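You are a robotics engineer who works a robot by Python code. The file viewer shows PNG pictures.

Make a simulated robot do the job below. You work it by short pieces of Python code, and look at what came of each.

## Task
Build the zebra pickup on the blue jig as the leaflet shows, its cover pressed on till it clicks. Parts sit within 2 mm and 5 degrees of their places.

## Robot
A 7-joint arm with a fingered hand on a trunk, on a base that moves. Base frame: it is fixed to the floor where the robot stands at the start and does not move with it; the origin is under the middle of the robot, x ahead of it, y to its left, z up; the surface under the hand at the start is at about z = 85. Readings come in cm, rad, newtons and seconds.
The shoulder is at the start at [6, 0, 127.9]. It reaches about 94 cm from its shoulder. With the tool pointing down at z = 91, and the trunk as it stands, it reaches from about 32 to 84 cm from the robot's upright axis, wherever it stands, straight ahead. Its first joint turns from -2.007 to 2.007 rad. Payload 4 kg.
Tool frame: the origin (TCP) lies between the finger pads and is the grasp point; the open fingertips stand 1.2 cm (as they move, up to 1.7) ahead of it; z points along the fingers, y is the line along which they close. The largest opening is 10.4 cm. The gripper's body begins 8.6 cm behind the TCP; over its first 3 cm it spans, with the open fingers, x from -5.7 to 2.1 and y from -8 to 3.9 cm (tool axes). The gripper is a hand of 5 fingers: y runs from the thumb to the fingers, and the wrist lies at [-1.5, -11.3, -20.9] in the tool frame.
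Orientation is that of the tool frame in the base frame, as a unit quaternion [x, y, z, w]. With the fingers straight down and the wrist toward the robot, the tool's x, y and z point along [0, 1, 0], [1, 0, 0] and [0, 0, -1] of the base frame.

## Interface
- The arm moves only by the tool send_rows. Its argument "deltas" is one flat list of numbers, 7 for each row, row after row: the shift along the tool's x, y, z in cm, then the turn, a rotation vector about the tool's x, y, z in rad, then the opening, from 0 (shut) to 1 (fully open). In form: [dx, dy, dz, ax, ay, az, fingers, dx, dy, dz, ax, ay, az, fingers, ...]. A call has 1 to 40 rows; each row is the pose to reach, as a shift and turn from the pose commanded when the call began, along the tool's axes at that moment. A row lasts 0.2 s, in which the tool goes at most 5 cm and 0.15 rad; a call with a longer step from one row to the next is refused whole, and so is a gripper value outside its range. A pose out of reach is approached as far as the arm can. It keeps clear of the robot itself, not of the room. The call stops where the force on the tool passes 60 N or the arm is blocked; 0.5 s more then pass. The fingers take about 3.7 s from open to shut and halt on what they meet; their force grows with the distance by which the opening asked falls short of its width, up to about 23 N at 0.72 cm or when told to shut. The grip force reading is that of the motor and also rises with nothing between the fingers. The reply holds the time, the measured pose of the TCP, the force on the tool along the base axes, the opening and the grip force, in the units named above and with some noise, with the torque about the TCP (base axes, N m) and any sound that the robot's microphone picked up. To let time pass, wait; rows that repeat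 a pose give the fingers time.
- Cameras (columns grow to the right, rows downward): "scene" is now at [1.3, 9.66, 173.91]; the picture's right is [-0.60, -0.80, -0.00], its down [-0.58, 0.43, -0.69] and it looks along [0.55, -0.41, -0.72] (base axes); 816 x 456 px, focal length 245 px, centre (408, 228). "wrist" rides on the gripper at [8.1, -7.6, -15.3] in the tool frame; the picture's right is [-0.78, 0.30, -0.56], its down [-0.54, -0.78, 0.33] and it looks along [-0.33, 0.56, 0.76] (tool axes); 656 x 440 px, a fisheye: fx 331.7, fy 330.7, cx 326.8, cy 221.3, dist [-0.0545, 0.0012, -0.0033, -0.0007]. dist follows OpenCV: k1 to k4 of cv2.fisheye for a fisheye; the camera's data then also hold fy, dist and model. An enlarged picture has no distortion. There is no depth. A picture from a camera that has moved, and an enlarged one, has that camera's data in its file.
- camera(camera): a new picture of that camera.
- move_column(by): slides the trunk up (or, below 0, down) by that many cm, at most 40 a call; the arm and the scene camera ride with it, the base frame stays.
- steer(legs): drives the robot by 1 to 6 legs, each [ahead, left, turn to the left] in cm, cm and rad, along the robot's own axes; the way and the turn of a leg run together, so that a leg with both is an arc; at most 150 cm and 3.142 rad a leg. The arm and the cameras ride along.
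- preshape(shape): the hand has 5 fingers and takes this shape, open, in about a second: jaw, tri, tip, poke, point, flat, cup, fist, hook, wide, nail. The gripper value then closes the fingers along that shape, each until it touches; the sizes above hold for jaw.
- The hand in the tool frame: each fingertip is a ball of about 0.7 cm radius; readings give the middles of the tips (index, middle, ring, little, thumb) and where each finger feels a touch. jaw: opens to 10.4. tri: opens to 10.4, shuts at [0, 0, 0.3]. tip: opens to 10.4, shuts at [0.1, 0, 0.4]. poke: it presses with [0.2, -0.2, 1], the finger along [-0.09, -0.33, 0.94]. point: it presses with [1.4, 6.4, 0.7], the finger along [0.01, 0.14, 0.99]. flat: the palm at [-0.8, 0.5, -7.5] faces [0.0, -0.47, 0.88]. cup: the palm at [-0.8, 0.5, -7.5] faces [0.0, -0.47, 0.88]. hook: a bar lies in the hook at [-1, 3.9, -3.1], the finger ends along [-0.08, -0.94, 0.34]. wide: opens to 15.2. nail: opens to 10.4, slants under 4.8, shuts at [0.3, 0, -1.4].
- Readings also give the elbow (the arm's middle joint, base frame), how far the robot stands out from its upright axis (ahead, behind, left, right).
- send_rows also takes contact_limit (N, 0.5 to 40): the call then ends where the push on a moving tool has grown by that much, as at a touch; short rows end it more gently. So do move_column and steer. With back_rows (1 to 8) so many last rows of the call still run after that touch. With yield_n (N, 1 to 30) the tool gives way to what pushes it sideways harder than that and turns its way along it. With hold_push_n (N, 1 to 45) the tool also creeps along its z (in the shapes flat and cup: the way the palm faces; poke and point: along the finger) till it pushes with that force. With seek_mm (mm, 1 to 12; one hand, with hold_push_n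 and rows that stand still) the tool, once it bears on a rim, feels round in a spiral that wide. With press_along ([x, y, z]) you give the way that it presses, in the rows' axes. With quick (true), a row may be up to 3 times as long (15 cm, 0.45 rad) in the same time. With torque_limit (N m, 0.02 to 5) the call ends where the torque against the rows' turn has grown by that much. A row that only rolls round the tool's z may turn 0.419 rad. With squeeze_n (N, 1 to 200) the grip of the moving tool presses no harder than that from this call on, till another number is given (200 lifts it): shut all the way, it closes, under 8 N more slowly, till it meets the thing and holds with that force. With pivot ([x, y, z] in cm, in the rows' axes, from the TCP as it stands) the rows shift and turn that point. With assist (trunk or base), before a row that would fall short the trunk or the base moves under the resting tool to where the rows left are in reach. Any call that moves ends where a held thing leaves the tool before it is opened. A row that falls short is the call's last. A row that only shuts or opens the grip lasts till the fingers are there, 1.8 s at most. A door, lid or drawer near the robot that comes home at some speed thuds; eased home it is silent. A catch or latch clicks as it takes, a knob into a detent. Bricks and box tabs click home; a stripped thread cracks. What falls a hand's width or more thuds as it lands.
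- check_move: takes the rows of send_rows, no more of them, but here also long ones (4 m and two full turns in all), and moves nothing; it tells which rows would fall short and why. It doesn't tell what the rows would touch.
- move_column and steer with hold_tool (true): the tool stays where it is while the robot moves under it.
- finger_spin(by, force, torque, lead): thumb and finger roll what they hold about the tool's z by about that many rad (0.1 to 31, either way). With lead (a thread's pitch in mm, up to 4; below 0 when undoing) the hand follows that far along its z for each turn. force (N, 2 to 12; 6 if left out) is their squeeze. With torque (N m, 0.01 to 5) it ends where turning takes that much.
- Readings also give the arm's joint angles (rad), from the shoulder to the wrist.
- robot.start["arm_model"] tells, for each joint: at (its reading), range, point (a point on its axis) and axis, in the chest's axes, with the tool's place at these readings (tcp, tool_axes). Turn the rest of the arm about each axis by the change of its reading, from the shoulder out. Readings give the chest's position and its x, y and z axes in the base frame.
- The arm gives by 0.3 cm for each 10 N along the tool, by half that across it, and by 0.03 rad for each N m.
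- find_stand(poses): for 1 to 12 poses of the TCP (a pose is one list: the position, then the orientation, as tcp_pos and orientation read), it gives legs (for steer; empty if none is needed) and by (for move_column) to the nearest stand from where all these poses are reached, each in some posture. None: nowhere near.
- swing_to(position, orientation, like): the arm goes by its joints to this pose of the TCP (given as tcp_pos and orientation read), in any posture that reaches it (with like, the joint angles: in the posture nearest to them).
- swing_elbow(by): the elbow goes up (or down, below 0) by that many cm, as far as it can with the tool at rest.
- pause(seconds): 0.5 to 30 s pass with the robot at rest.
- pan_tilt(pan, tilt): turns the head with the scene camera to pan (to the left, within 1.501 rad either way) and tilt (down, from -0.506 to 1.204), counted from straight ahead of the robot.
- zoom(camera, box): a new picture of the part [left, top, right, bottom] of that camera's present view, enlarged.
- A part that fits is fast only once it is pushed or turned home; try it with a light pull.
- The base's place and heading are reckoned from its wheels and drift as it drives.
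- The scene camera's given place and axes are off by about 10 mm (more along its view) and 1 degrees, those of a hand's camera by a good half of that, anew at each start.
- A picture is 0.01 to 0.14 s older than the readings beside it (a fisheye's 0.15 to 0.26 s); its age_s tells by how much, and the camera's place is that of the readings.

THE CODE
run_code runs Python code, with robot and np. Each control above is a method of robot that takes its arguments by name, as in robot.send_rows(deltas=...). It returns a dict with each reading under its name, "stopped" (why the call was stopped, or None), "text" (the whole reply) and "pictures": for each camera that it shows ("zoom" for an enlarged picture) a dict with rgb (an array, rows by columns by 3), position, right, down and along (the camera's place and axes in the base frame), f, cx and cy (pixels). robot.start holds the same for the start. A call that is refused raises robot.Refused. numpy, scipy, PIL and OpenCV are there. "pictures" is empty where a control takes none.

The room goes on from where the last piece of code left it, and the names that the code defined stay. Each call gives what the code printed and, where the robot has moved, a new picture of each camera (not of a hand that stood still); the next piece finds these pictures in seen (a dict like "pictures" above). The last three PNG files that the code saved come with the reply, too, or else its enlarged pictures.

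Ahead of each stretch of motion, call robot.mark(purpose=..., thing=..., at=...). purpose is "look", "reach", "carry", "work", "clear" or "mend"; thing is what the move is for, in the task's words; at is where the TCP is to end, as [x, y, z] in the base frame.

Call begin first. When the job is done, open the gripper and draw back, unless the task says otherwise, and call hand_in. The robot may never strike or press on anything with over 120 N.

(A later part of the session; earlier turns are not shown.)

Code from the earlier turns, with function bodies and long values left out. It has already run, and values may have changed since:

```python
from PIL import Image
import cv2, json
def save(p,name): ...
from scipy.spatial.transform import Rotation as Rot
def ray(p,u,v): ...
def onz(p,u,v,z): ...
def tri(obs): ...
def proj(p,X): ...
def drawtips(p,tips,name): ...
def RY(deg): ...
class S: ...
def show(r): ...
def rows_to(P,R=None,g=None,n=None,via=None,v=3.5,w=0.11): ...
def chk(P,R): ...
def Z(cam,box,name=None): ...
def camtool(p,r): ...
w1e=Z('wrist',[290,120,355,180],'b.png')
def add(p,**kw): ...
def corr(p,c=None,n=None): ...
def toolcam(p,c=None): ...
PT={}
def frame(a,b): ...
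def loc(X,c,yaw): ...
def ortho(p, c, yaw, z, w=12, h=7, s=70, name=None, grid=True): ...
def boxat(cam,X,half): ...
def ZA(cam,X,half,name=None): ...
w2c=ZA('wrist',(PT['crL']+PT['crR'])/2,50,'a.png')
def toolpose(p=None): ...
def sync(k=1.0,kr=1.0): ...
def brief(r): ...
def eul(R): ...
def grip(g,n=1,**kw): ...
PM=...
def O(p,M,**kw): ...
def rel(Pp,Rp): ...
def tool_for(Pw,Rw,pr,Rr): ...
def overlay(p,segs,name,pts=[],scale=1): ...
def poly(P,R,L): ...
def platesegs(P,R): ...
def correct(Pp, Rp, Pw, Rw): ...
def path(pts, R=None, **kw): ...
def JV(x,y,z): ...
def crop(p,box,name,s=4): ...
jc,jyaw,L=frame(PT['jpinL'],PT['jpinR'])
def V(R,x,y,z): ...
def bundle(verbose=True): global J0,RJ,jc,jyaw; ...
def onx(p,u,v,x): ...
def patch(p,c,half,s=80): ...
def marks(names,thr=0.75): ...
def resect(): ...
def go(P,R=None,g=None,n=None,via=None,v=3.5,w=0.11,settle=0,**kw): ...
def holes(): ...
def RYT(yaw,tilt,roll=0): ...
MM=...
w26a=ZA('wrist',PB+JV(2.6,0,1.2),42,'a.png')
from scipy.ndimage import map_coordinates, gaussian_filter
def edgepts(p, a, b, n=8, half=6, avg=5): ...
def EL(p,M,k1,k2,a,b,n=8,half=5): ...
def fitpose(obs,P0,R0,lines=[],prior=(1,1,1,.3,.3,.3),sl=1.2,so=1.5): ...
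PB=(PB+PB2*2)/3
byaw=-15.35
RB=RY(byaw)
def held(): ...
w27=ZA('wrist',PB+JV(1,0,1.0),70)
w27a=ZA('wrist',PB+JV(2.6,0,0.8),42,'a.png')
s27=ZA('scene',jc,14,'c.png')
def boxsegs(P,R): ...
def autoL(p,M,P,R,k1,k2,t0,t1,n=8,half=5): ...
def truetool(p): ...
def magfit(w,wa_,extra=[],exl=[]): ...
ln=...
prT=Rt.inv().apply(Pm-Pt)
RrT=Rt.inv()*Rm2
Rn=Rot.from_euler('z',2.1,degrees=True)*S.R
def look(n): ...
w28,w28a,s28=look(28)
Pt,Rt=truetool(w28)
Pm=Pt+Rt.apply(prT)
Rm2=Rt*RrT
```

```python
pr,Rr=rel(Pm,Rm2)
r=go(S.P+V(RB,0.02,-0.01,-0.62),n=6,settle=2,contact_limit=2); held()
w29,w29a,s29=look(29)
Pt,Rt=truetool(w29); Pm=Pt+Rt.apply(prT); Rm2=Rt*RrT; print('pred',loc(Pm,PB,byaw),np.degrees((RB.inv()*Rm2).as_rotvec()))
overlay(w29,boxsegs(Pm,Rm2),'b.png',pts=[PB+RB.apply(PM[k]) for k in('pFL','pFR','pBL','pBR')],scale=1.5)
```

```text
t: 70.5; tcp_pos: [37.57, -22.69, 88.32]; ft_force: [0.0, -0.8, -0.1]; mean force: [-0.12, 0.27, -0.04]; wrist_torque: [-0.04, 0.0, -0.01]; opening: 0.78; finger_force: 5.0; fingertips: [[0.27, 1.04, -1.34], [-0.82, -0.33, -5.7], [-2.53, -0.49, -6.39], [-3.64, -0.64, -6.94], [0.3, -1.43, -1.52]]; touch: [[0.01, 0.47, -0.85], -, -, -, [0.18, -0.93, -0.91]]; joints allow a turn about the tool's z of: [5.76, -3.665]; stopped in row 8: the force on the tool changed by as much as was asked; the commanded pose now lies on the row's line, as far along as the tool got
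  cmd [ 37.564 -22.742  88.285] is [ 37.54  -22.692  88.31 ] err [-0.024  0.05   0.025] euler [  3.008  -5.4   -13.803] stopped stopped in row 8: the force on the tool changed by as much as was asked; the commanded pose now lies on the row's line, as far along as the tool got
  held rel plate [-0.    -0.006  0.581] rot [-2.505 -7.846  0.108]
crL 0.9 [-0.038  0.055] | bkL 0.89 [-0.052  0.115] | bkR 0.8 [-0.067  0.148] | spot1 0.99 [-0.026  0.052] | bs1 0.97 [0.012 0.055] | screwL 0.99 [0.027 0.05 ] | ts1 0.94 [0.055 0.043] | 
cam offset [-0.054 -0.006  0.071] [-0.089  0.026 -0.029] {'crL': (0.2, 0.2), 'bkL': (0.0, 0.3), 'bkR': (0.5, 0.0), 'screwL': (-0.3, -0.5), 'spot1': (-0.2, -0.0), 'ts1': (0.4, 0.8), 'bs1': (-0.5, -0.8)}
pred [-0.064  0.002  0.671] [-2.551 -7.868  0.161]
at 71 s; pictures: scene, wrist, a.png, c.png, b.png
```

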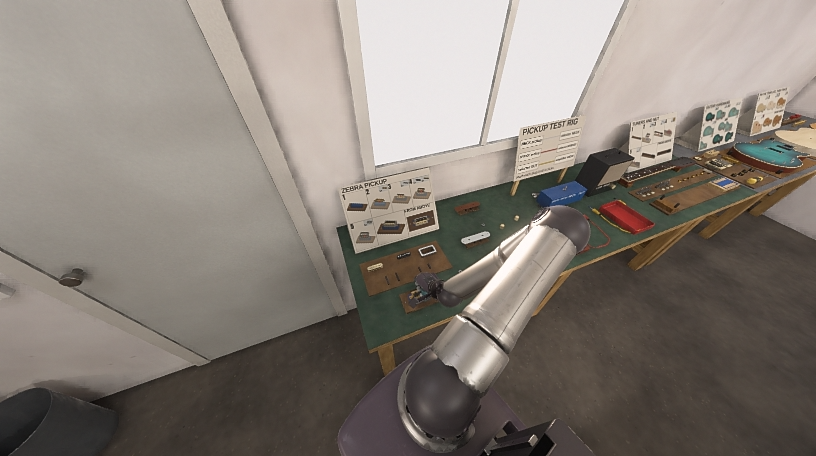

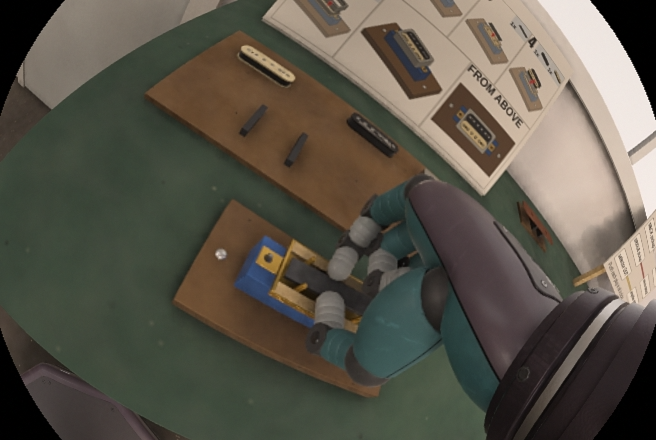

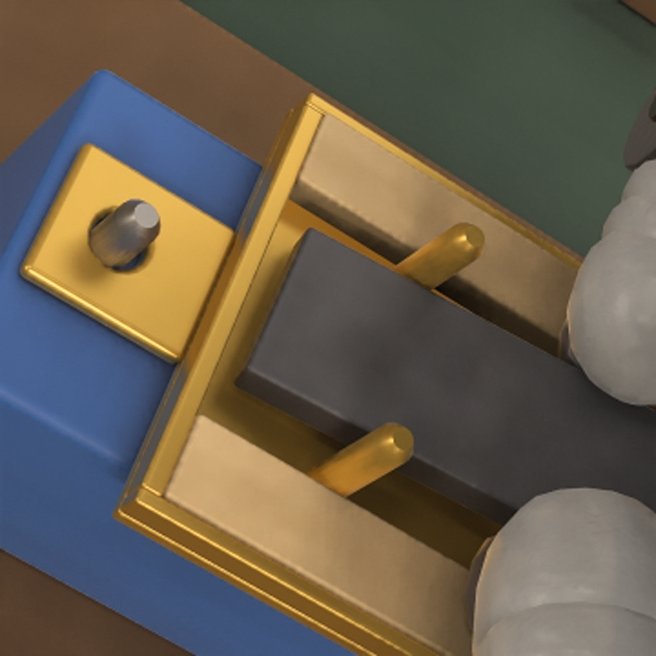

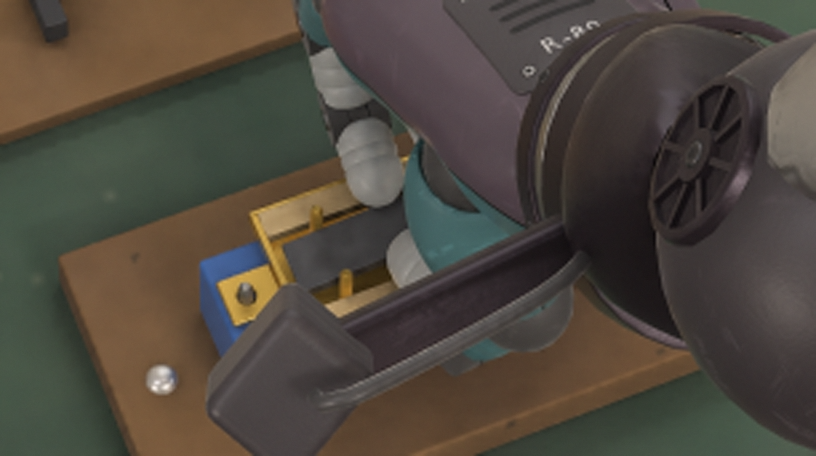

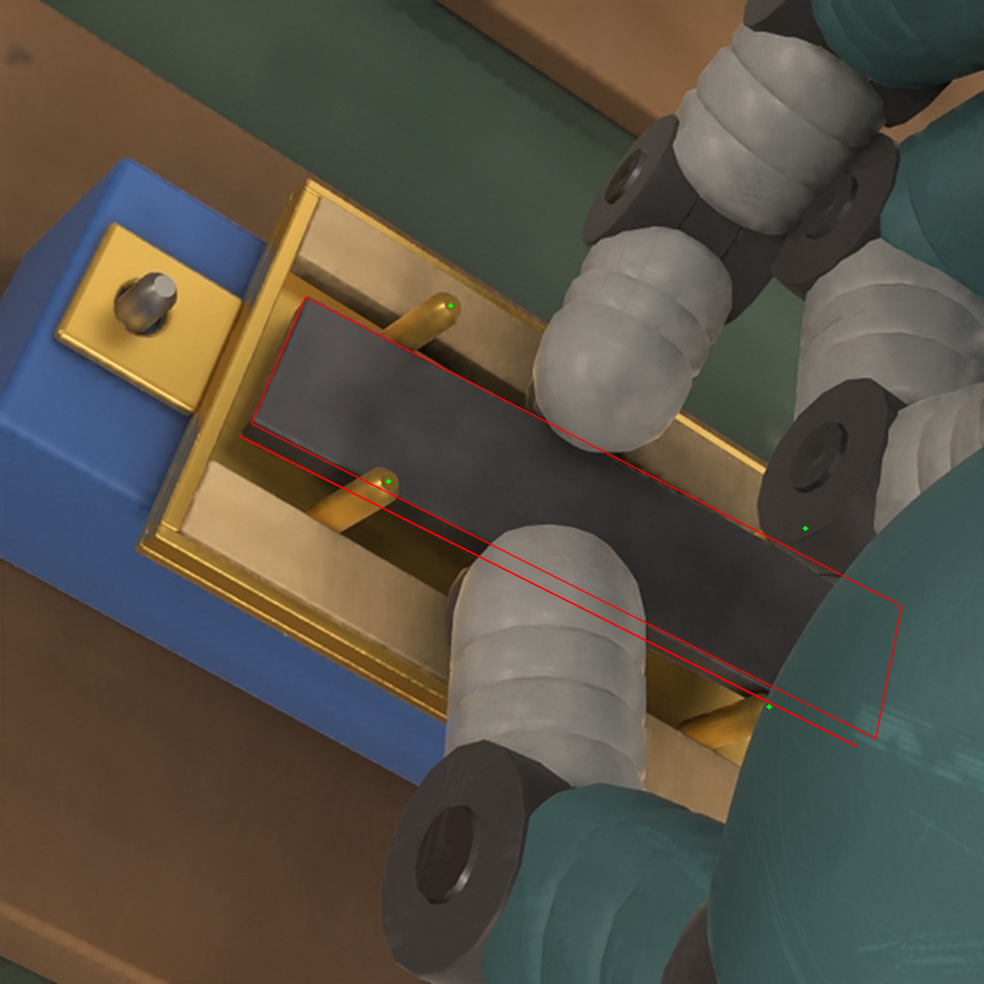

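```python
S.P=np.array([37.564,-22.742,88.285])
r=go(S.P+V(RB,0.13,0,0.0),n=2,settle=1)
marks(['crL','bkL','bkR','spot1','bs1','screwL','ts1']); resect()
w30=ZA('wrist',PB+JV(2.6,0,0.6),42,'a.png')
Pt,Rt=truetool(w30); Pm=Pt+Rt.apply(prT); Rm2=Rt*RrT; e=loc(Pm,PB,byaw); print('pred',e,np.degrees((RB.inv()*Rm2).as_rotvec()))
if e[0]>0.0:
    r=grip(0.16,n=2)
    w31=ZA('wrist',PB+JV(1,0,0.6),70,'b.png')
```

```text
t: 71.3; tcp_pos: [37.5, -22.67, 88.43]; ft_force: [0.4, -1.4, 1.8]; wrist_torque: [0.03, 0.05, 0.0]; opening: 0.77; finger_force: 5.0; fingertips: [[0.27, 1.04, -1.34], [-0.82, -0.33, -5.7], [-2.53, -0.49, -6.39], [-3.64, -0.64, -6.94], [0.3, -1.43, -1.52]]; touch: [[0.03, 0.47, -0.86], -, -, -, [0.07, -0.95, -0.91]]; joints allow a turn about the tool's z of: [5.585, -3.665]
  cmd [ 37.598 -22.617  88.285] is [ 37.584 -22.597  88.342] err [-0.014  0.02   0.057] euler [  2.928  -5.414 -13.822] stopped None
crL 0.9 [0.036 0.086] | bkL 0.89 [0.041 0.109] | bkR 0.8 [0.032 0.125] | spot1 0.99 [0.041 0.081] | bs1 0.97 [0.058 0.084] | screwL 0.99 [0.068 0.083] | ts1 0.94 [0.083 0.081] | 
cam offset [-0.078 -0.066  0.039] [-0.03   0.024 -0.011] {'crL': (0.3, 0.0), 'bkL': (-0.1, 0.4), 'bkR': (0.2, 0.1), 'screwL': (-0.2, -0.2), 'spot1': (-0.2, -0.3), 'ts1': (0.4, 0.6), 'bs1': (-0.4, -0.6)}
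pred [-0.006  0.01   0.663] [-2.554 -7.89   0.17 ]
at 71 s; pictures: scene, wrist, a.png
```

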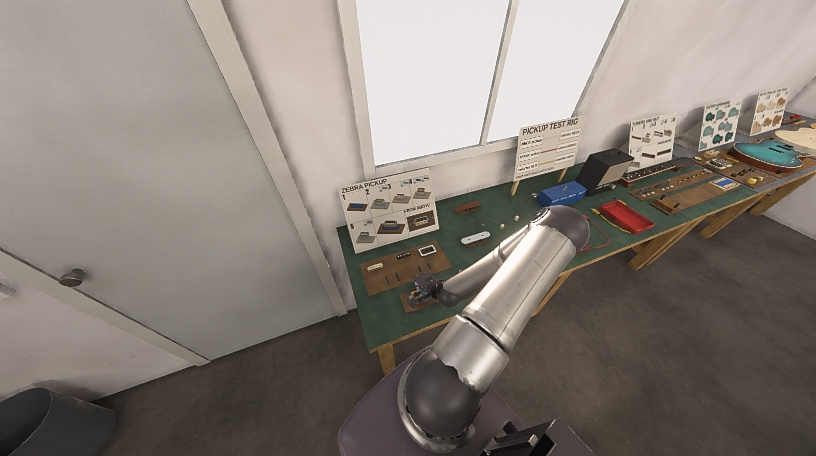

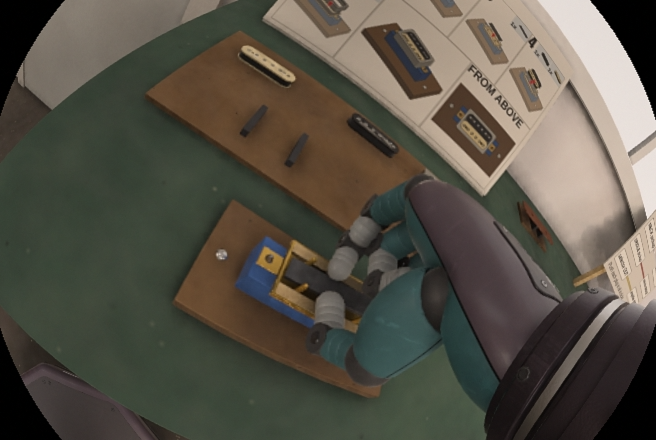

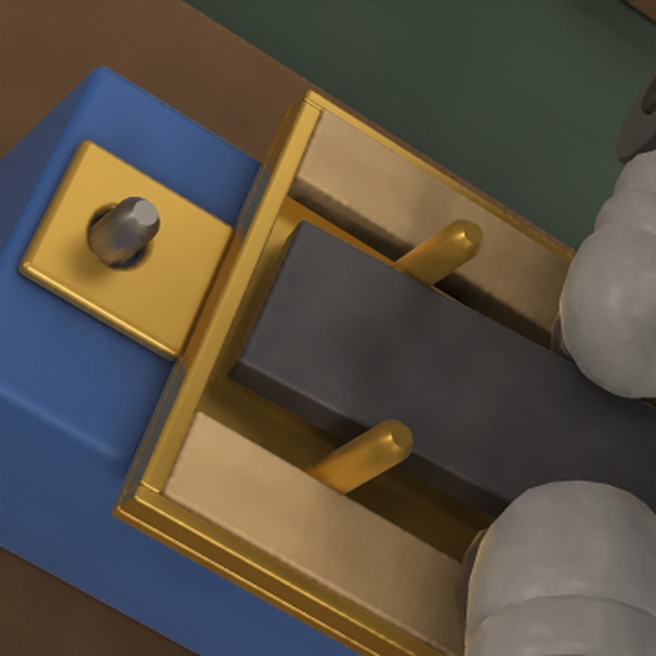

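```python
P=S.P+V(RB,0.04,0,0.02)
r=path([(P,0.0),(P,0.16),(P,0.16)])
w31=ZA('wrist',PB+JV(1,0,0.6),70,'b.png')
```

```text
t: 72.7; tcp_pos: [37.6, -22.62, 88.44]; ft_force: [0.4, -0.3, 2.0]; mean force: [0.29, -0.25, 1.16]; wrist_torque: [0.02, 0.03, 0.0]; opening: 1.85; finger_force: 0.1; fingertips: [[0.32, 1.55, -1.42], [-0.82, -0.33, -5.7], [-2.53, -0.49, -6.39], [-3.64, -0.64, -6.94], [0.28, -1.79, -1.54]]; touch: [-, -, -, -, [-0.2, -2.02, -0.86]]; joints allow a turn about the tool's z of: [5.585, -3.665]
  cmd [ 37.609 -22.578  88.305] is [ 37.619 -22.546  88.329] err [0.01  0.033 0.024] euler [  2.922  -5.389 -13.815] stopped None
at 73 s; pictures: scene, wrist, b.png
```

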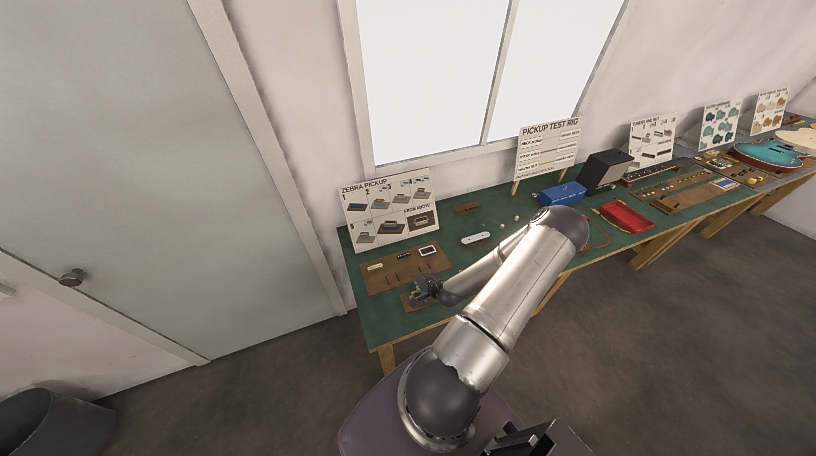

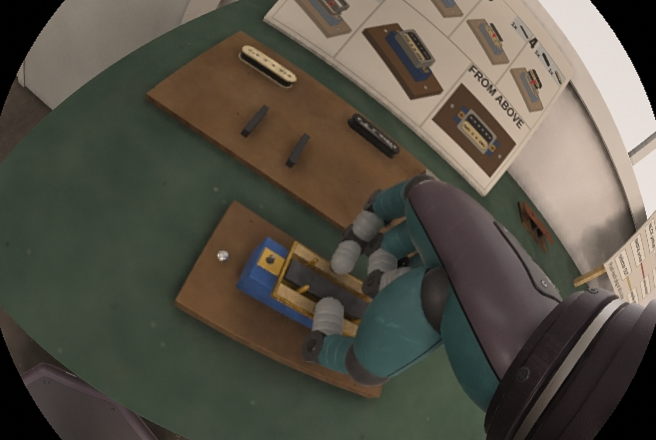

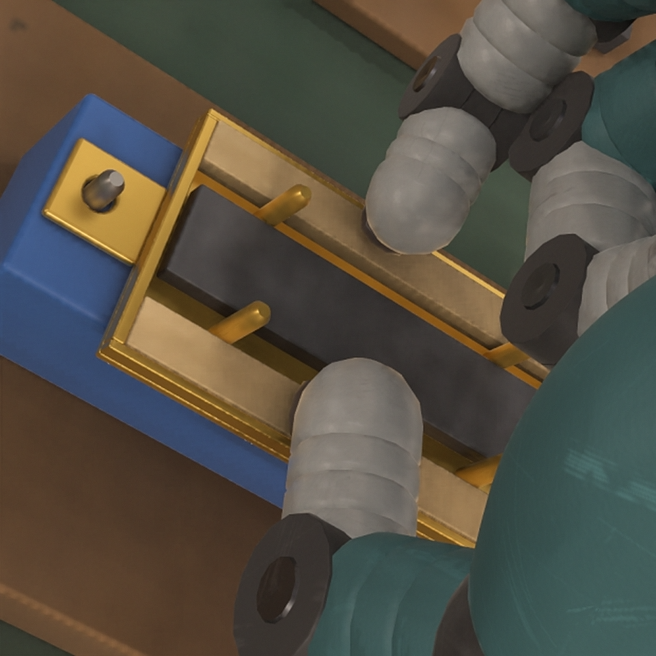

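```python
bundle(False)
kc,kyaw,L=frame(PT['bkL'],PT['bkR']); cc,cyaw,L2=frame(PT['crL'],PT['crR']); print(kc,kyaw,L,cc,cyaw,L2)
q=corr(w1e); print('leaflet edge',loc(onz(q,415,0,84.95),kc,kyaw),loc(onz(q,655,212,84.95),kc,kyaw))
a=ortho(w2c,cc,cyaw,cc[2],w=8,h=3.4,s=120); b=ortho(w1e,kc,kyaw,kc[2],w=8,h=3.4,s=120); Image.fromarray(np.vstack([a,b])).save('a.png')
for P in ([kc[0],kc[1],89.5],[kc[0],kc[1],86.7],[cc[0],cc[1],86.7],[38.1,-23.1,90],[52.8,-39.2,86.8]): print(chk(P,RY(kyaw+90)).split('\n')[0])
```

```text
cost 83.73060738442337 wrist [-0.136 -0.527 -0.659] [0.425 0.663 0.224] scene [-0.157  0.194  1.367] [0.766 0.129 0.471]
  res jFL wrist 15 [-0.735  3.898]
  res jFL wrist 26 [ 0.878 -3.997]
('wrist', 37) [-0.039 -0.014  0.05 ] [-0.047  0.009 -0.023]
('wrist', 38) [-0.061 -0.066  0.018] [-0.009  0.012 -0.008]
jig [ 37.196 -22.76   89.123] -15.522688560104248 88.38170291579459 table 84.91657598385565 tray 85.54410193478897 board 86.1356535493849
[ 57.461 -29.507  86.577] -15.242844239140299 4.007736010903821 [ 59.752 -15.964  86.579] -15.250871785078699 4.00175697466305
leaflet edge [ 0.982  9.903 -1.627] [-5.122  9.818 -1.627]
every row is in reach
every row is in reach
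every row is in reach
every row is in reach
would fall short: row 1 (row 1: joint 4 at its end (1 is at the shoulder); short by 0.4 cm and 0.017 rad; the last pose is in reach with the trunk moved by -5.0 cm; with assist the robot looks for a place from which the rows are in reach)
at 73 s; pictures: scene, wrist, a.png
```

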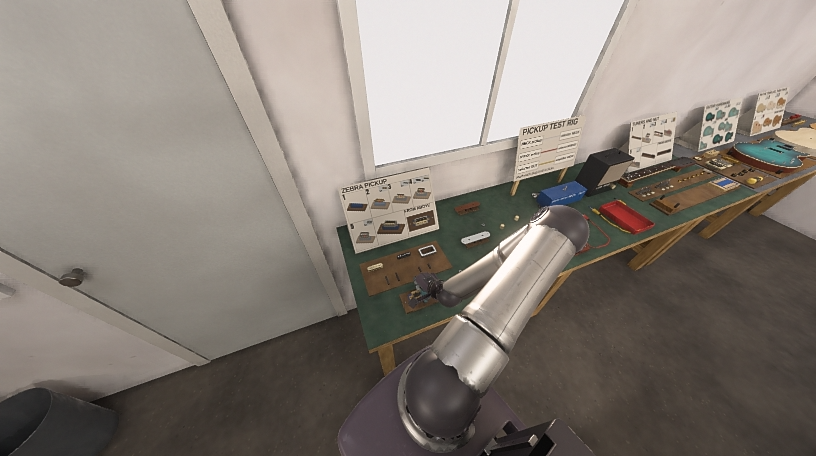

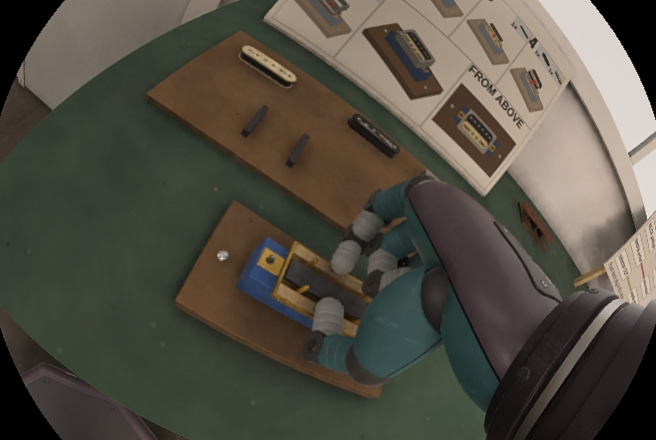

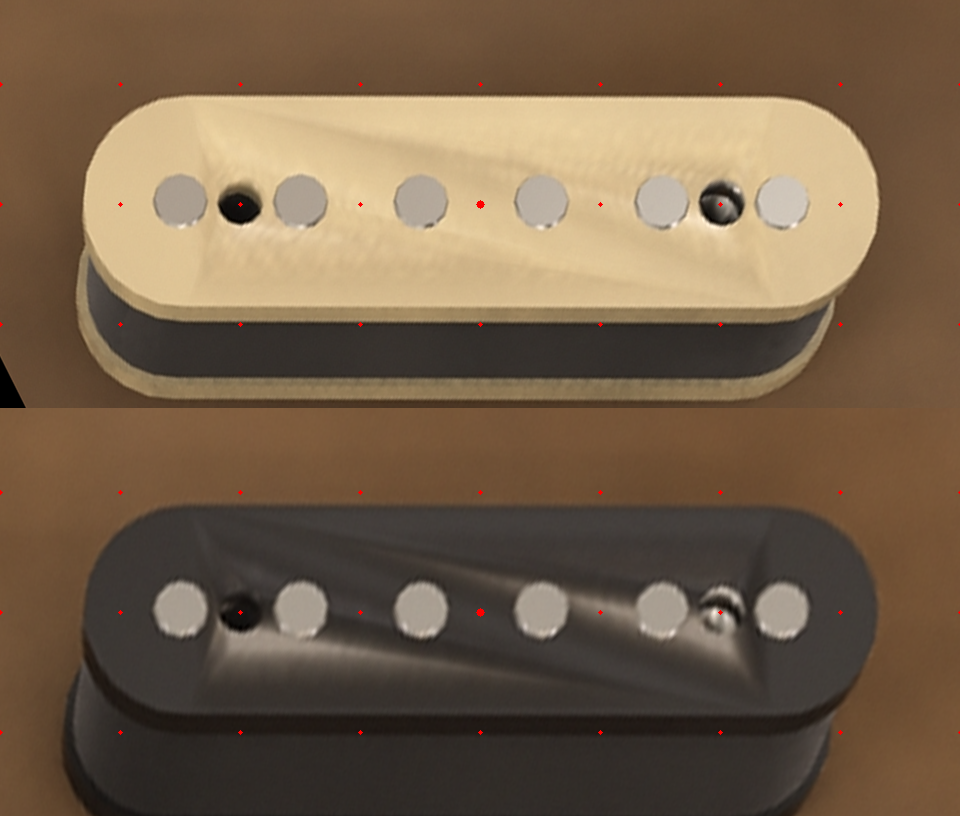

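```python
RK=RY(kyaw+90); GK=kc+V(RK,0,0.05,0); GK[2]=86.85
robot.mark(purpose='reach',thing='black bobbin',at=[float(x) for x in GK])
A=GK+[0,0,2.8]
r=go(A,RK,g=0.85,via=[S.P+[0,0,9],S.P+[3,-1,9],A+[-3,1,4]],n=18)
s32=ZA('scene',jc,14,'b.png')
brief(robot.preshape(shape='tri')); S.g=1.0
w32=ZA('wrist',kc,70,'a.png'); s32b=ZA('scene',kc+[0,0,1],16,'c.png'); print(S.last['joint angles'])
```

```text
t: 76.7; tcp_pos: [57.62, -29.43, 89.79]; ft_force: [0.3, -0.1, 0.2]; wrist_torque: [0.0, 0.0, -0.01]; opening: 8.87; finger_force: 0.0; fingertips: [[0.04, 5.14, 0.41], [-0.79, -0.43, -4.72], [-2.44, -0.75, -5.58], [-3.58, -0.9, -6.18], [0.0, -5.26, 0.35]]; joints allow a turn about the tool's z of: [4.363, -0.349]
  cmd [ 57.475 -29.459  89.65 ] is [ 57.433 -29.339  89.805] err [-0.042  0.12   0.155] euler [ 0.156 -0.049 74.593] stopped None
t: 77.6; tcp_pos: [57.62, -29.45, 89.8]; ft_force: [-0.8, -0.4, 0.1]; wrist_torque: [-0.01, 0.05, 0.0]; opening: 10.02; finger_force: 0.1; fingertips: [[0.91, 5.8, 0.36], [-0.82, 5.21, 0.44], [-2.44, -0.75, -5.58], [-3.58, -0.9, -6.18], [0.07, -5.84, 0.2]]
[0.993, 1.721, 1.199, 0.644, -0.7, 1.351, -1.852]
at 78 s; pictures: scene, wrist, b.png, a.png, c.png
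```

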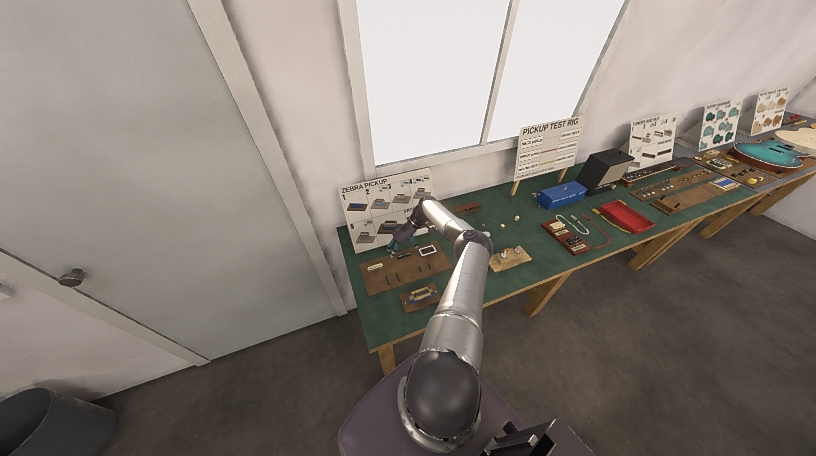

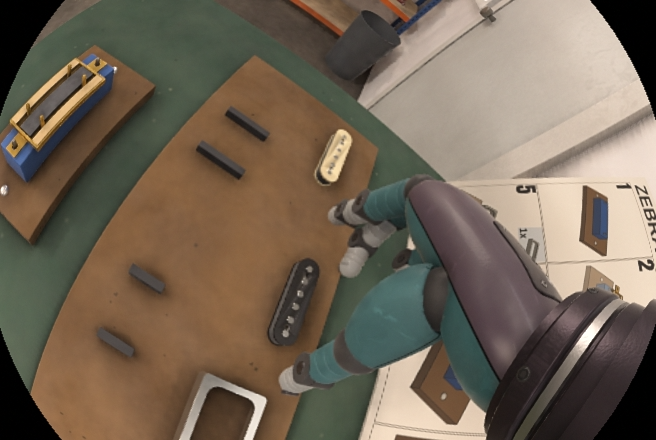

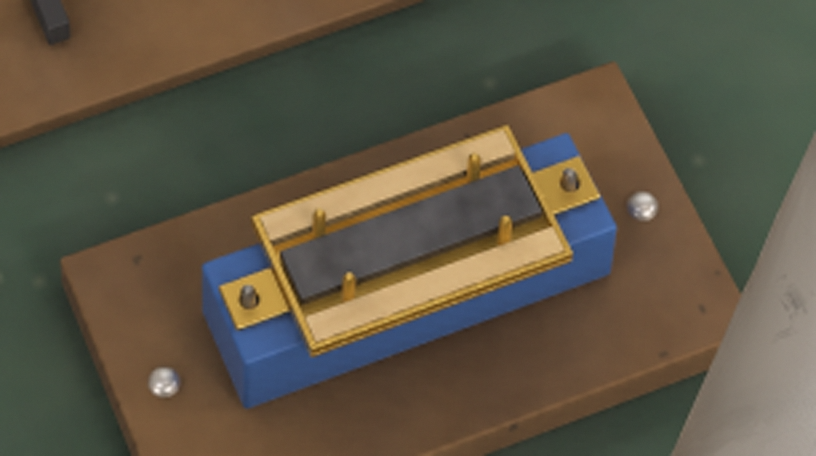

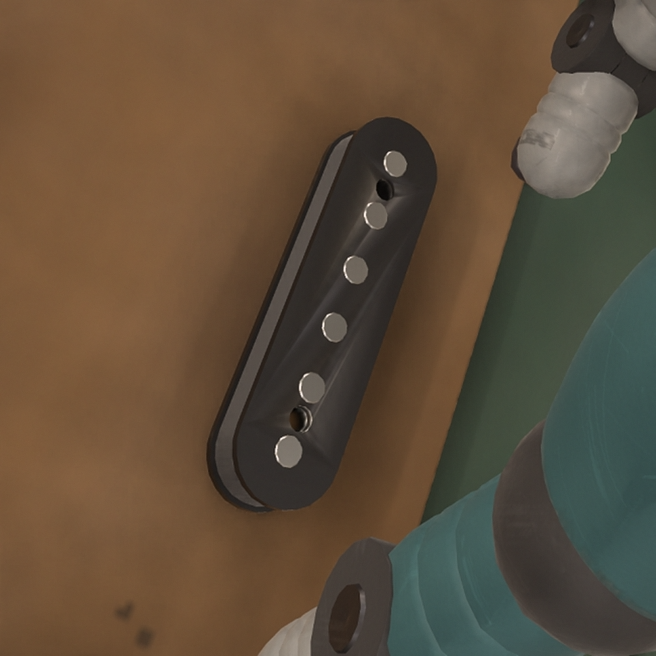

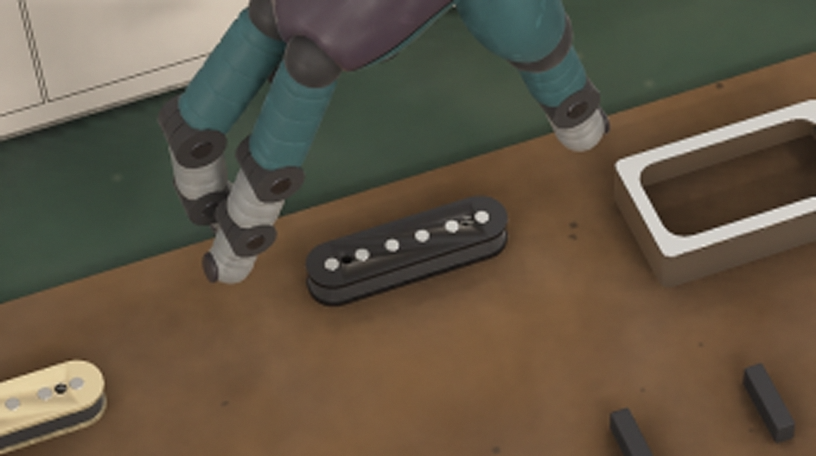

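```python
def blob(p,uv,r,kind):
    u,v=uv
    for it in range(3):
        x0,y0=int(u-1.6*r),int(v-1.6*r); im=p['rgb'][max(0,y0):int(v+1.6*r)+1,max(0,x0):int(u+1.6*r)+1].astype(float); x0=max(0,x0);y0=max(0,y0)
        f=im.mean(2) if kind=='k' else -(im[...,0]-im[...,2])/(im.mean(2)+1)*100
        f=gaussian_filter(f,0.8)
        yy,xx=np.mgrid[:f.shape[0],:f.shape[1]]; d=np.hypot(xx+x0-u,yy+y0-v)
        fi=np.median(f[d<0.5*r]); fo=np.median(f[(d>1.25*r)&(d<1.6*r)])
        m=(f>(fi+fo)/2+0.1*(fi-fo)*(kind=='k'))&(d<1.3*r)
        if kind!='k': m&=im.mean(2)>0.6*np.median(im.mean(2)[d<0.5*r])
        m=cv2.morphologyEx(m.astype(np.uint8),cv2.MORPH_OPEN,cv2.getStructuringElement(cv2.MORPH_ELLIPSE,(int(r*.4)*2+1,)*2))>0
        u,v=xx[m].mean()+x0,yy[m].mean()+y0
    return np.array([u,v]),m.sum()/(np.pi*r*r)
POLES=[2.5,1.5,.5,-.5,-1.5,-2.5]
def poleobs(p,P,R,kind,idx=range(6),guess=None):
    q=corr(p); out=[]
    for i in idx:
        m=np.array([POLES[i],0,-0.02]); X=P+R.apply(m); uv=proj(q,X) if guess is None else np.array(guess[i],float)
        r=0.215*p['f']/((X-q['position'])@q['along'])
        c,a=blob(p,uv,r,kind); out.append((p,m,c)); print(np.round(c,1),round(a,2),end=' ')
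    print(); return out
marks(['crL','spot1','spot2','spot4']); add(w32,bkL=(384,189),bkR=(300,419)); resect()
o=poleobs(w32,kc,RY(kyaw),'k',guess=[(395,163),(375,215),(356,269),(335,327),(312,388),(288,452)])
Pk,Rk=fitpose(o,kc,RY(kyaw),prior=(1,1,.03,.001,.001,1),so=0.7)
Pt,Rt=truetool(w32); print('in tool',Rt.inv().apply(Pk-Pt),eul(Rt),eul(Rk),'true-rep',Pt-toolpose()[0])
o2=poleobs(s32b,kc,RY(kyaw),'k'); print([np.round(proj(corr(p),Pk+Rk.apply(m))-c,1) for p,m,c in o2])
j32=Z('wrist',[5,50,105,160],'a.png'); c32=Z('wrist',[180,360,275,440],'b.png')
```

```text
crL 0.88 [-0.007 -0.099] | spot1 0.99 [ 0.01  -0.096] | spot2 0.98 [0.017 0.012] | spot4 0.87 [ 0.056 -0.004] | 
cam offset [-0.045 -0.019  0.095] [0.023 0.016 0.021] {'crL': (-0.3, -0.1), 'bkL': (1.3, -0.0), 'bkR': (0.6, 0.5), 'spot1': (-0.4, -0.5), 'spot2': (-0.8, 0.5), 'spot4': (0.4, -0.4)}
[394.2 163.4] 0.93 [374.5 214.7] 1.01 [354.8 269.3] 0.98 [333.7 326.8] 0.97 [311.2 387.6] 1.05 [287.7 450.9] 1.04 
pose [ 57.435 -29.507  86.576] euler [ -0.001  -0.    -15.362] rel(x,y,z deg) [ 0.    -0.001  0.119] sd [0.015 0.008 0.027] [0.057 0.057 0.178] 
 res [-0.3 -0.4  0.5  0.4 -0.   0.2 -0.1 -0.   0.1 -0.5 -0.1  0.3]
in tool [-0.023 -0.097  3.234] [ 0.027  0.157 74.536] [ -0.001  -0.    -15.362] true-rep [-0.051 -0.008  0.094]
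[331.2 263.8] 0.76 [361.6 254.5] 0.74 [391.9 244.8] 0.74 [421.9 235. ] 0.75 [451.6 225.7] 0.72 [481.6 216.4] 0.71 
[array([0.7, 1.6]), array([0.6, 1.3]), array([0.4, 1.5]), array([0.5, 1.8]), array([0.6, 1.7]), array([0.4, 1.6])]
at 78 s; pictures: a.png, b.png
```

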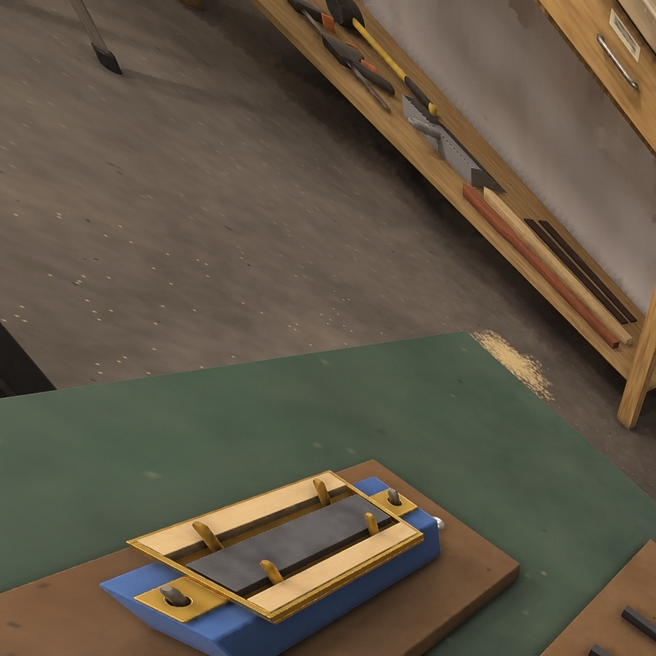

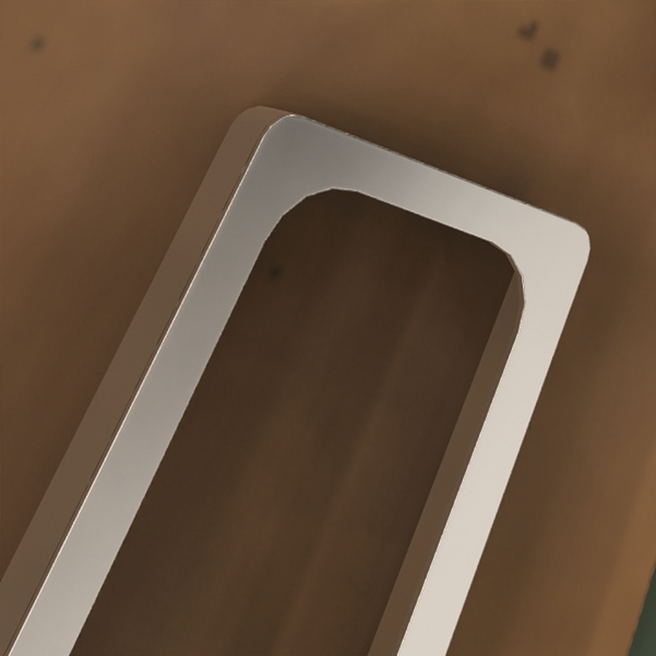

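```python
RK=RY(-15.3+90); GK=Pk-RK.apply([0.0,0.05,0]); GK[2]=86.80
r=go(GK+np.array([0.04,-0.04,-0.08]),RK,g=0.73,n=7,settle=1,contact_limit=3)
marks(['crL','bkL','spot1','spot2','spot4']); resect()
w33=ZA('wrist',kc,75,'a.png'); Pt,Rt=truetool(w33); print('in tool',Rt.inv().apply(Pk-Pt),Pt)
```

```text
t: 79.9; tcp_pos: [57.42, -29.72, 86.93]; ft_force: [0.3, -0.6, -0.8]; wrist_torque: [0.01, 0.0, -0.03]; opening: 7.79; finger_force: 0.0; fingertips: [[0.81, 4.54, 0.41], [-0.88, 4.54, 0.45], [-2.44, -0.75, -5.58], [-3.53, -0.85, -6.28], [-0.03, -4.62, 0.26]]; joints allow a turn about the tool's z of: [4.189, -0.175]
  cmd [ 57.462 -29.595  86.72 ] is [ 57.429 -29.674  86.809] err [-0.033 -0.078  0.089] euler [ 0.076  0.154 74.494] stopped None
crL 0.86 [ 0.001 -0.137] | bkL 0.89 [-0.003 -0.069] | spot1 0.99 [ 0.02  -0.132] | spot2 no match 0.43
spot4 0.88 [ 0.06  -0.043] | 
cam offset [-0.042  0.028  0.084] [0.005 0.03  0.04 ] {'crL': (-0.1, 0.1), 'bkL': (0.5, 0.4), 'spot1': (-0.4, -0.4), 'spot4': (-0.1, -0.2)}
in tool [-0.024  0.142  0.312] [ 57.375 -29.637  86.888]
at 80 s; pictures: scene, wrist, a.png
```

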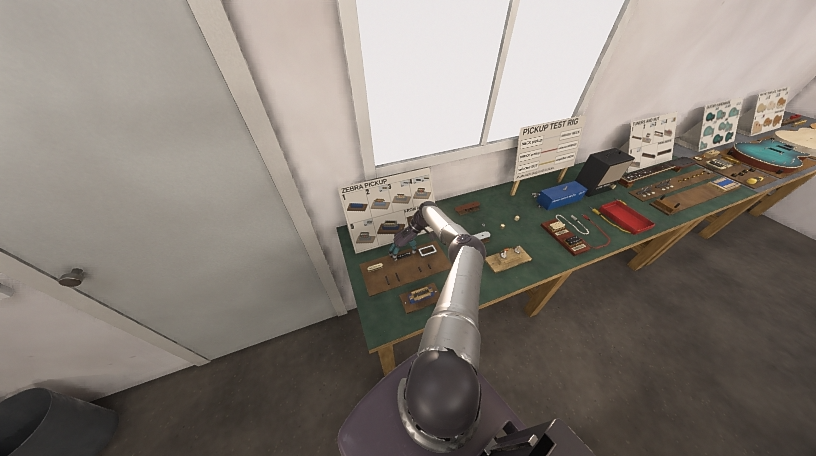

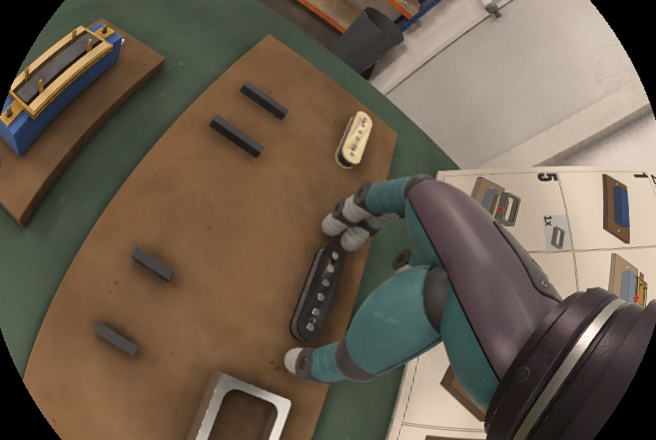

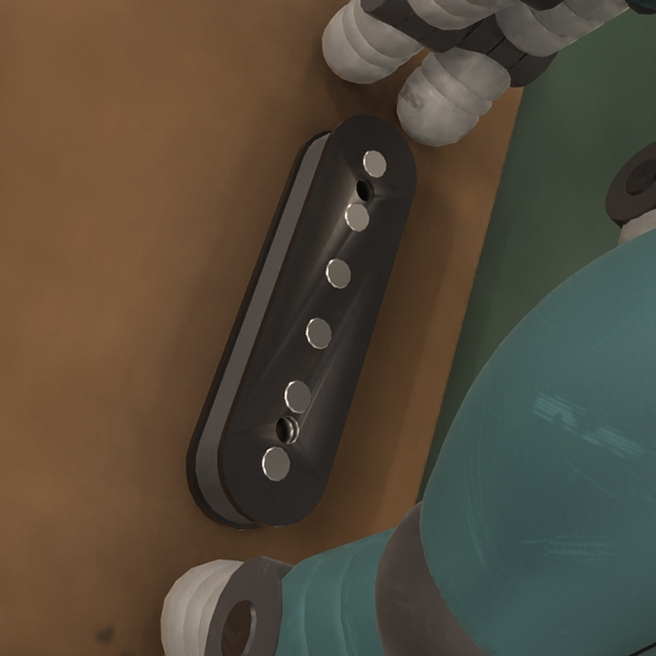

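```python
P=S.P+np.array([0.0,0.04,-0.17])
r=path([(P,0.70),(P,0.68),(P,0.0),(P,0.0),(P,0.0)],squeeze_n=6)
w34=ZA('wrist',kc,75,'a.png'); s34=ZA('scene',kc+[0,0,0.5],14,'b.png')
marks(['crL','spot1','spot4']); resect()
o=poleobs(w34,Pk,Rk,'k'); Pk2,Rk2=fitpose(o,Pk,Rk,prior=(1,1,.03,.001,.01,1),so=0.7)
Pt,Rt=truetool(w34); print('in tool',Rt.inv().apply(Pk2-Pt),Pt)
```

```text
t: 81.5; tcp_pos: [57.41, -29.52, 86.83]; ft_force: [0.7, 1.1, 5.3]; mean force: [-0.08, 0.24, 4.88]; wrist_torque: [-0.01, 0.0, -0.02]; opening: 6.15; finger_force: 5.9; fingertips: [[0.92, 3.72, 0.41], [-0.95, 3.69, 0.39], [-2.54, -0.64, -6.43], [-3.61, -0.68, -6.93], [-0.02, -3.8, 0.37]]; touch: [[0.82, 3.42, 0.67], [-0.85, 3.51, 0.82], -, -, [0.16, -3.6, 0.7]]; joints allow a turn about the tool's z of: [4.189, -0.175]
  cmd [ 57.462 -29.555  86.55 ] is [ 57.377 -29.637  86.722] err [-0.084 -0.082  0.172] euler [-0.065  0.051 74.438] stopped None
crL 0.86 [-0.066 -0.096] | spot1 0.99 [-0.05  -0.096] | spot4 0.88 [-0.024 -0.01 ] | 
cam offset [ 0.02  -0.009  0.043] [ 0.045 -0.03   0.052] {'crL': (0.1, 0.3), 'spot1': (-0.1, -0.5), 'spot4': (0.0, 0.1)}
[372.9 160.3] 0.82 [354.2 213.1] 0.95 [336.7 269.8] 0.89 [317.2 330. ] 0.93 [297.3 394.7] 1.08 [274.5 460.8] 0.99 
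pose [ 57.459 -29.472  86.575] euler [ -0.031  -0.    -15.409] rel(x,y,z deg) [ 0.    -0.031  0.047] sd [0.019 0.01  0.028] [0.057 0.363 0.259] 
 res [-0.6 -0.6  1.2  0.6 -0.   0.5  0.1 -0.  -1.  -1.6  0.3  0.5]
in tool [-0.015  0.162  0.199] [ 57.401 -29.624  86.774]
at 82 s; pictures: scene, wrist, a.png, b.png
```

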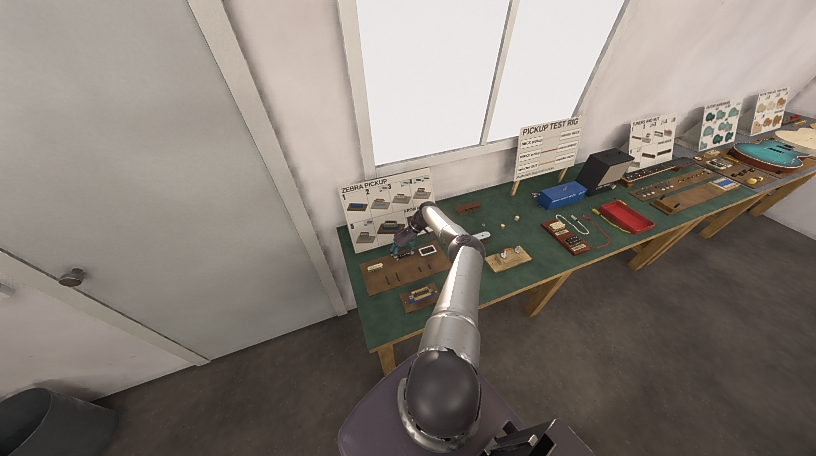

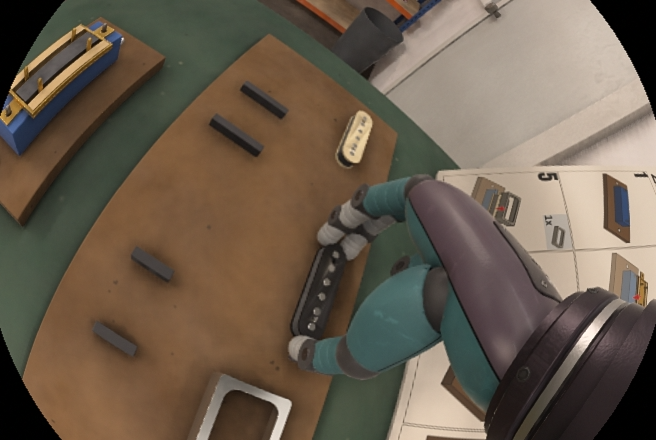

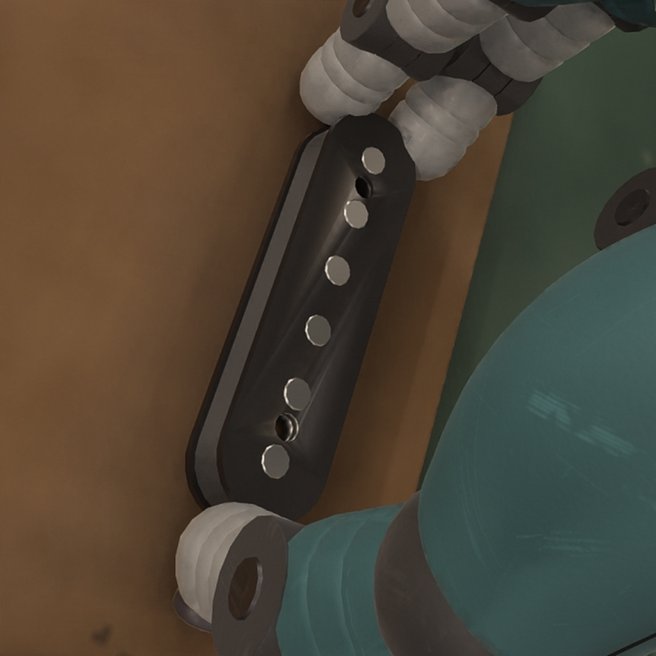

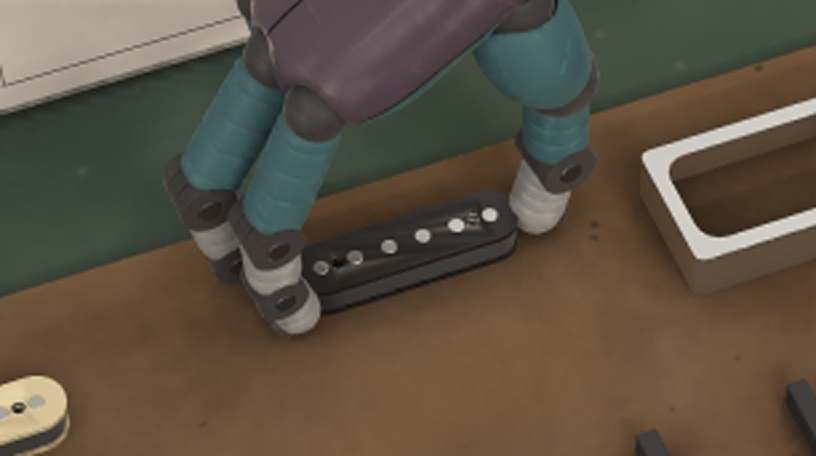

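```python
prT=Rt.inv().apply(Pk2-Pt); RrT=Rt.inv()*Rk2
PB=PB+np.array([0.005,0.019,0.003])
T=PB+V(RB,0,0.885,1.13+0.75+1.04)
Pt,Rt=tool_for(T,RB,prT,RrT); print(Pt,eul(Rt))
robot.mark(purpose='carry',thing='black bobbin',at=[float(Pt[0]),float(Pt[1]),90.3])
r=go(Pt,Rt,via=[S.P+[0,0,8],Pt+[2,-0.5,4]],n=15,settle=2)
w35=ZA('wrist',T+[-0.5,0,-1],75,'a.png'); s35=ZA('scene',jc+[0,0,.5],14,'b.png')
```

```text
[ 38.069 -23.229  91.646] [-0.083 -0.032 74.548]
t: 85.0; tcp_pos: [37.87, -23.27, 91.76]; ft_force: [-0.1, -0.1, -0.2]; mean force: [0.12, 0.13, -0.58]; wrist_torque: [0.0, 0.02, -0.02]; opening: 5.94; finger_force: 6.3; fingertips: [[0.82, 3.67, 0.44], [-0.89, 3.61, 0.38], [-2.47, -0.42, -6.49], [-3.69, -0.51, -7.15], [0.1, -3.82, 0.34]]; touch: [[0.59, 3.27, 0.42], [-0.57, 3.19, 0.4], -, -, [0.11, -3.23, 0.38]]; joints allow a turn about the tool's z of: [6.283, -2.094]
  cmd [ 38.069 -23.229  91.646] is [ 37.823 -23.161  91.679] err [-0.246  0.068  0.033] euler [ 0.026  0.054 74.558] stopped None
at 85 s; pictures: scene, wrist, a.png, b.png
```

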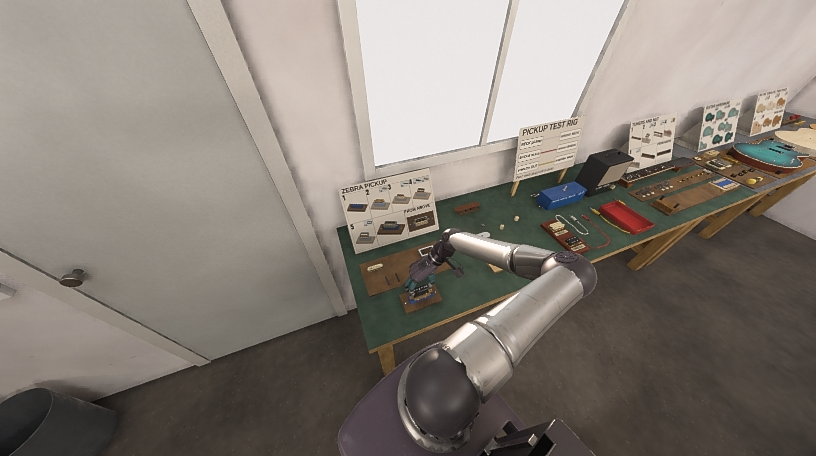

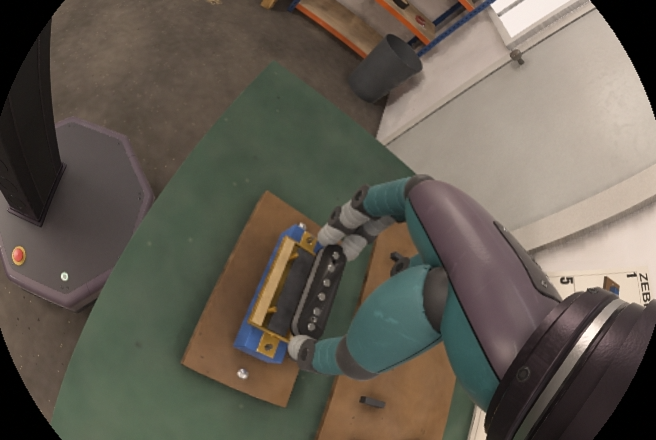

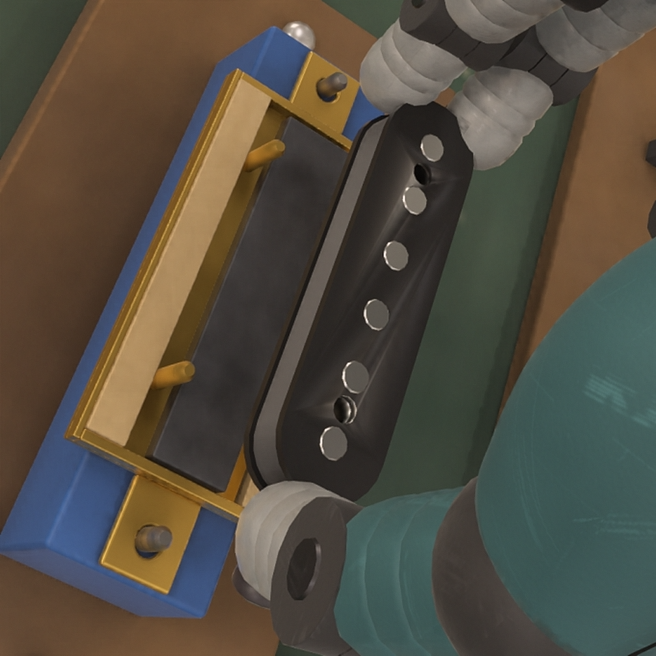

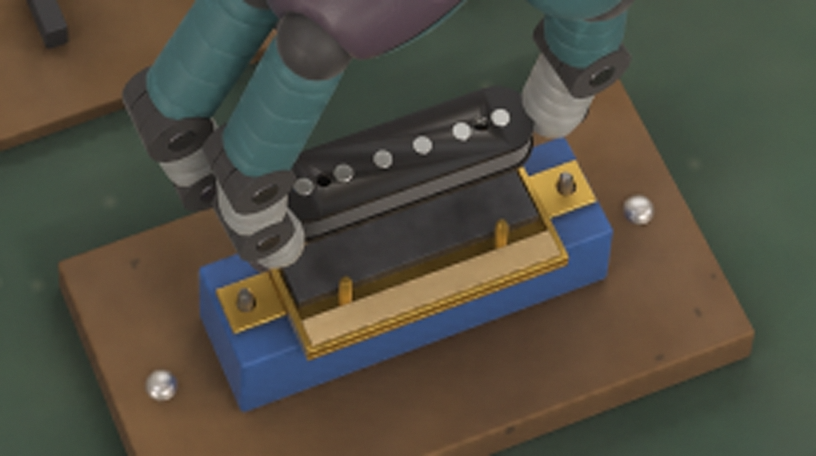

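```python
w35a=ZA('wrist',PB+V(RB,3.0,-0.5,0.5),30,'a.png'); w35b=ZA('wrist',PB+V(RB,-3.3,-0.5,0.5),40,'b.png')
crop(s32,(220,120,620,370),'c.png',3)
```

```text
at 85 s; pictures: a.png, b.png, c.png
```

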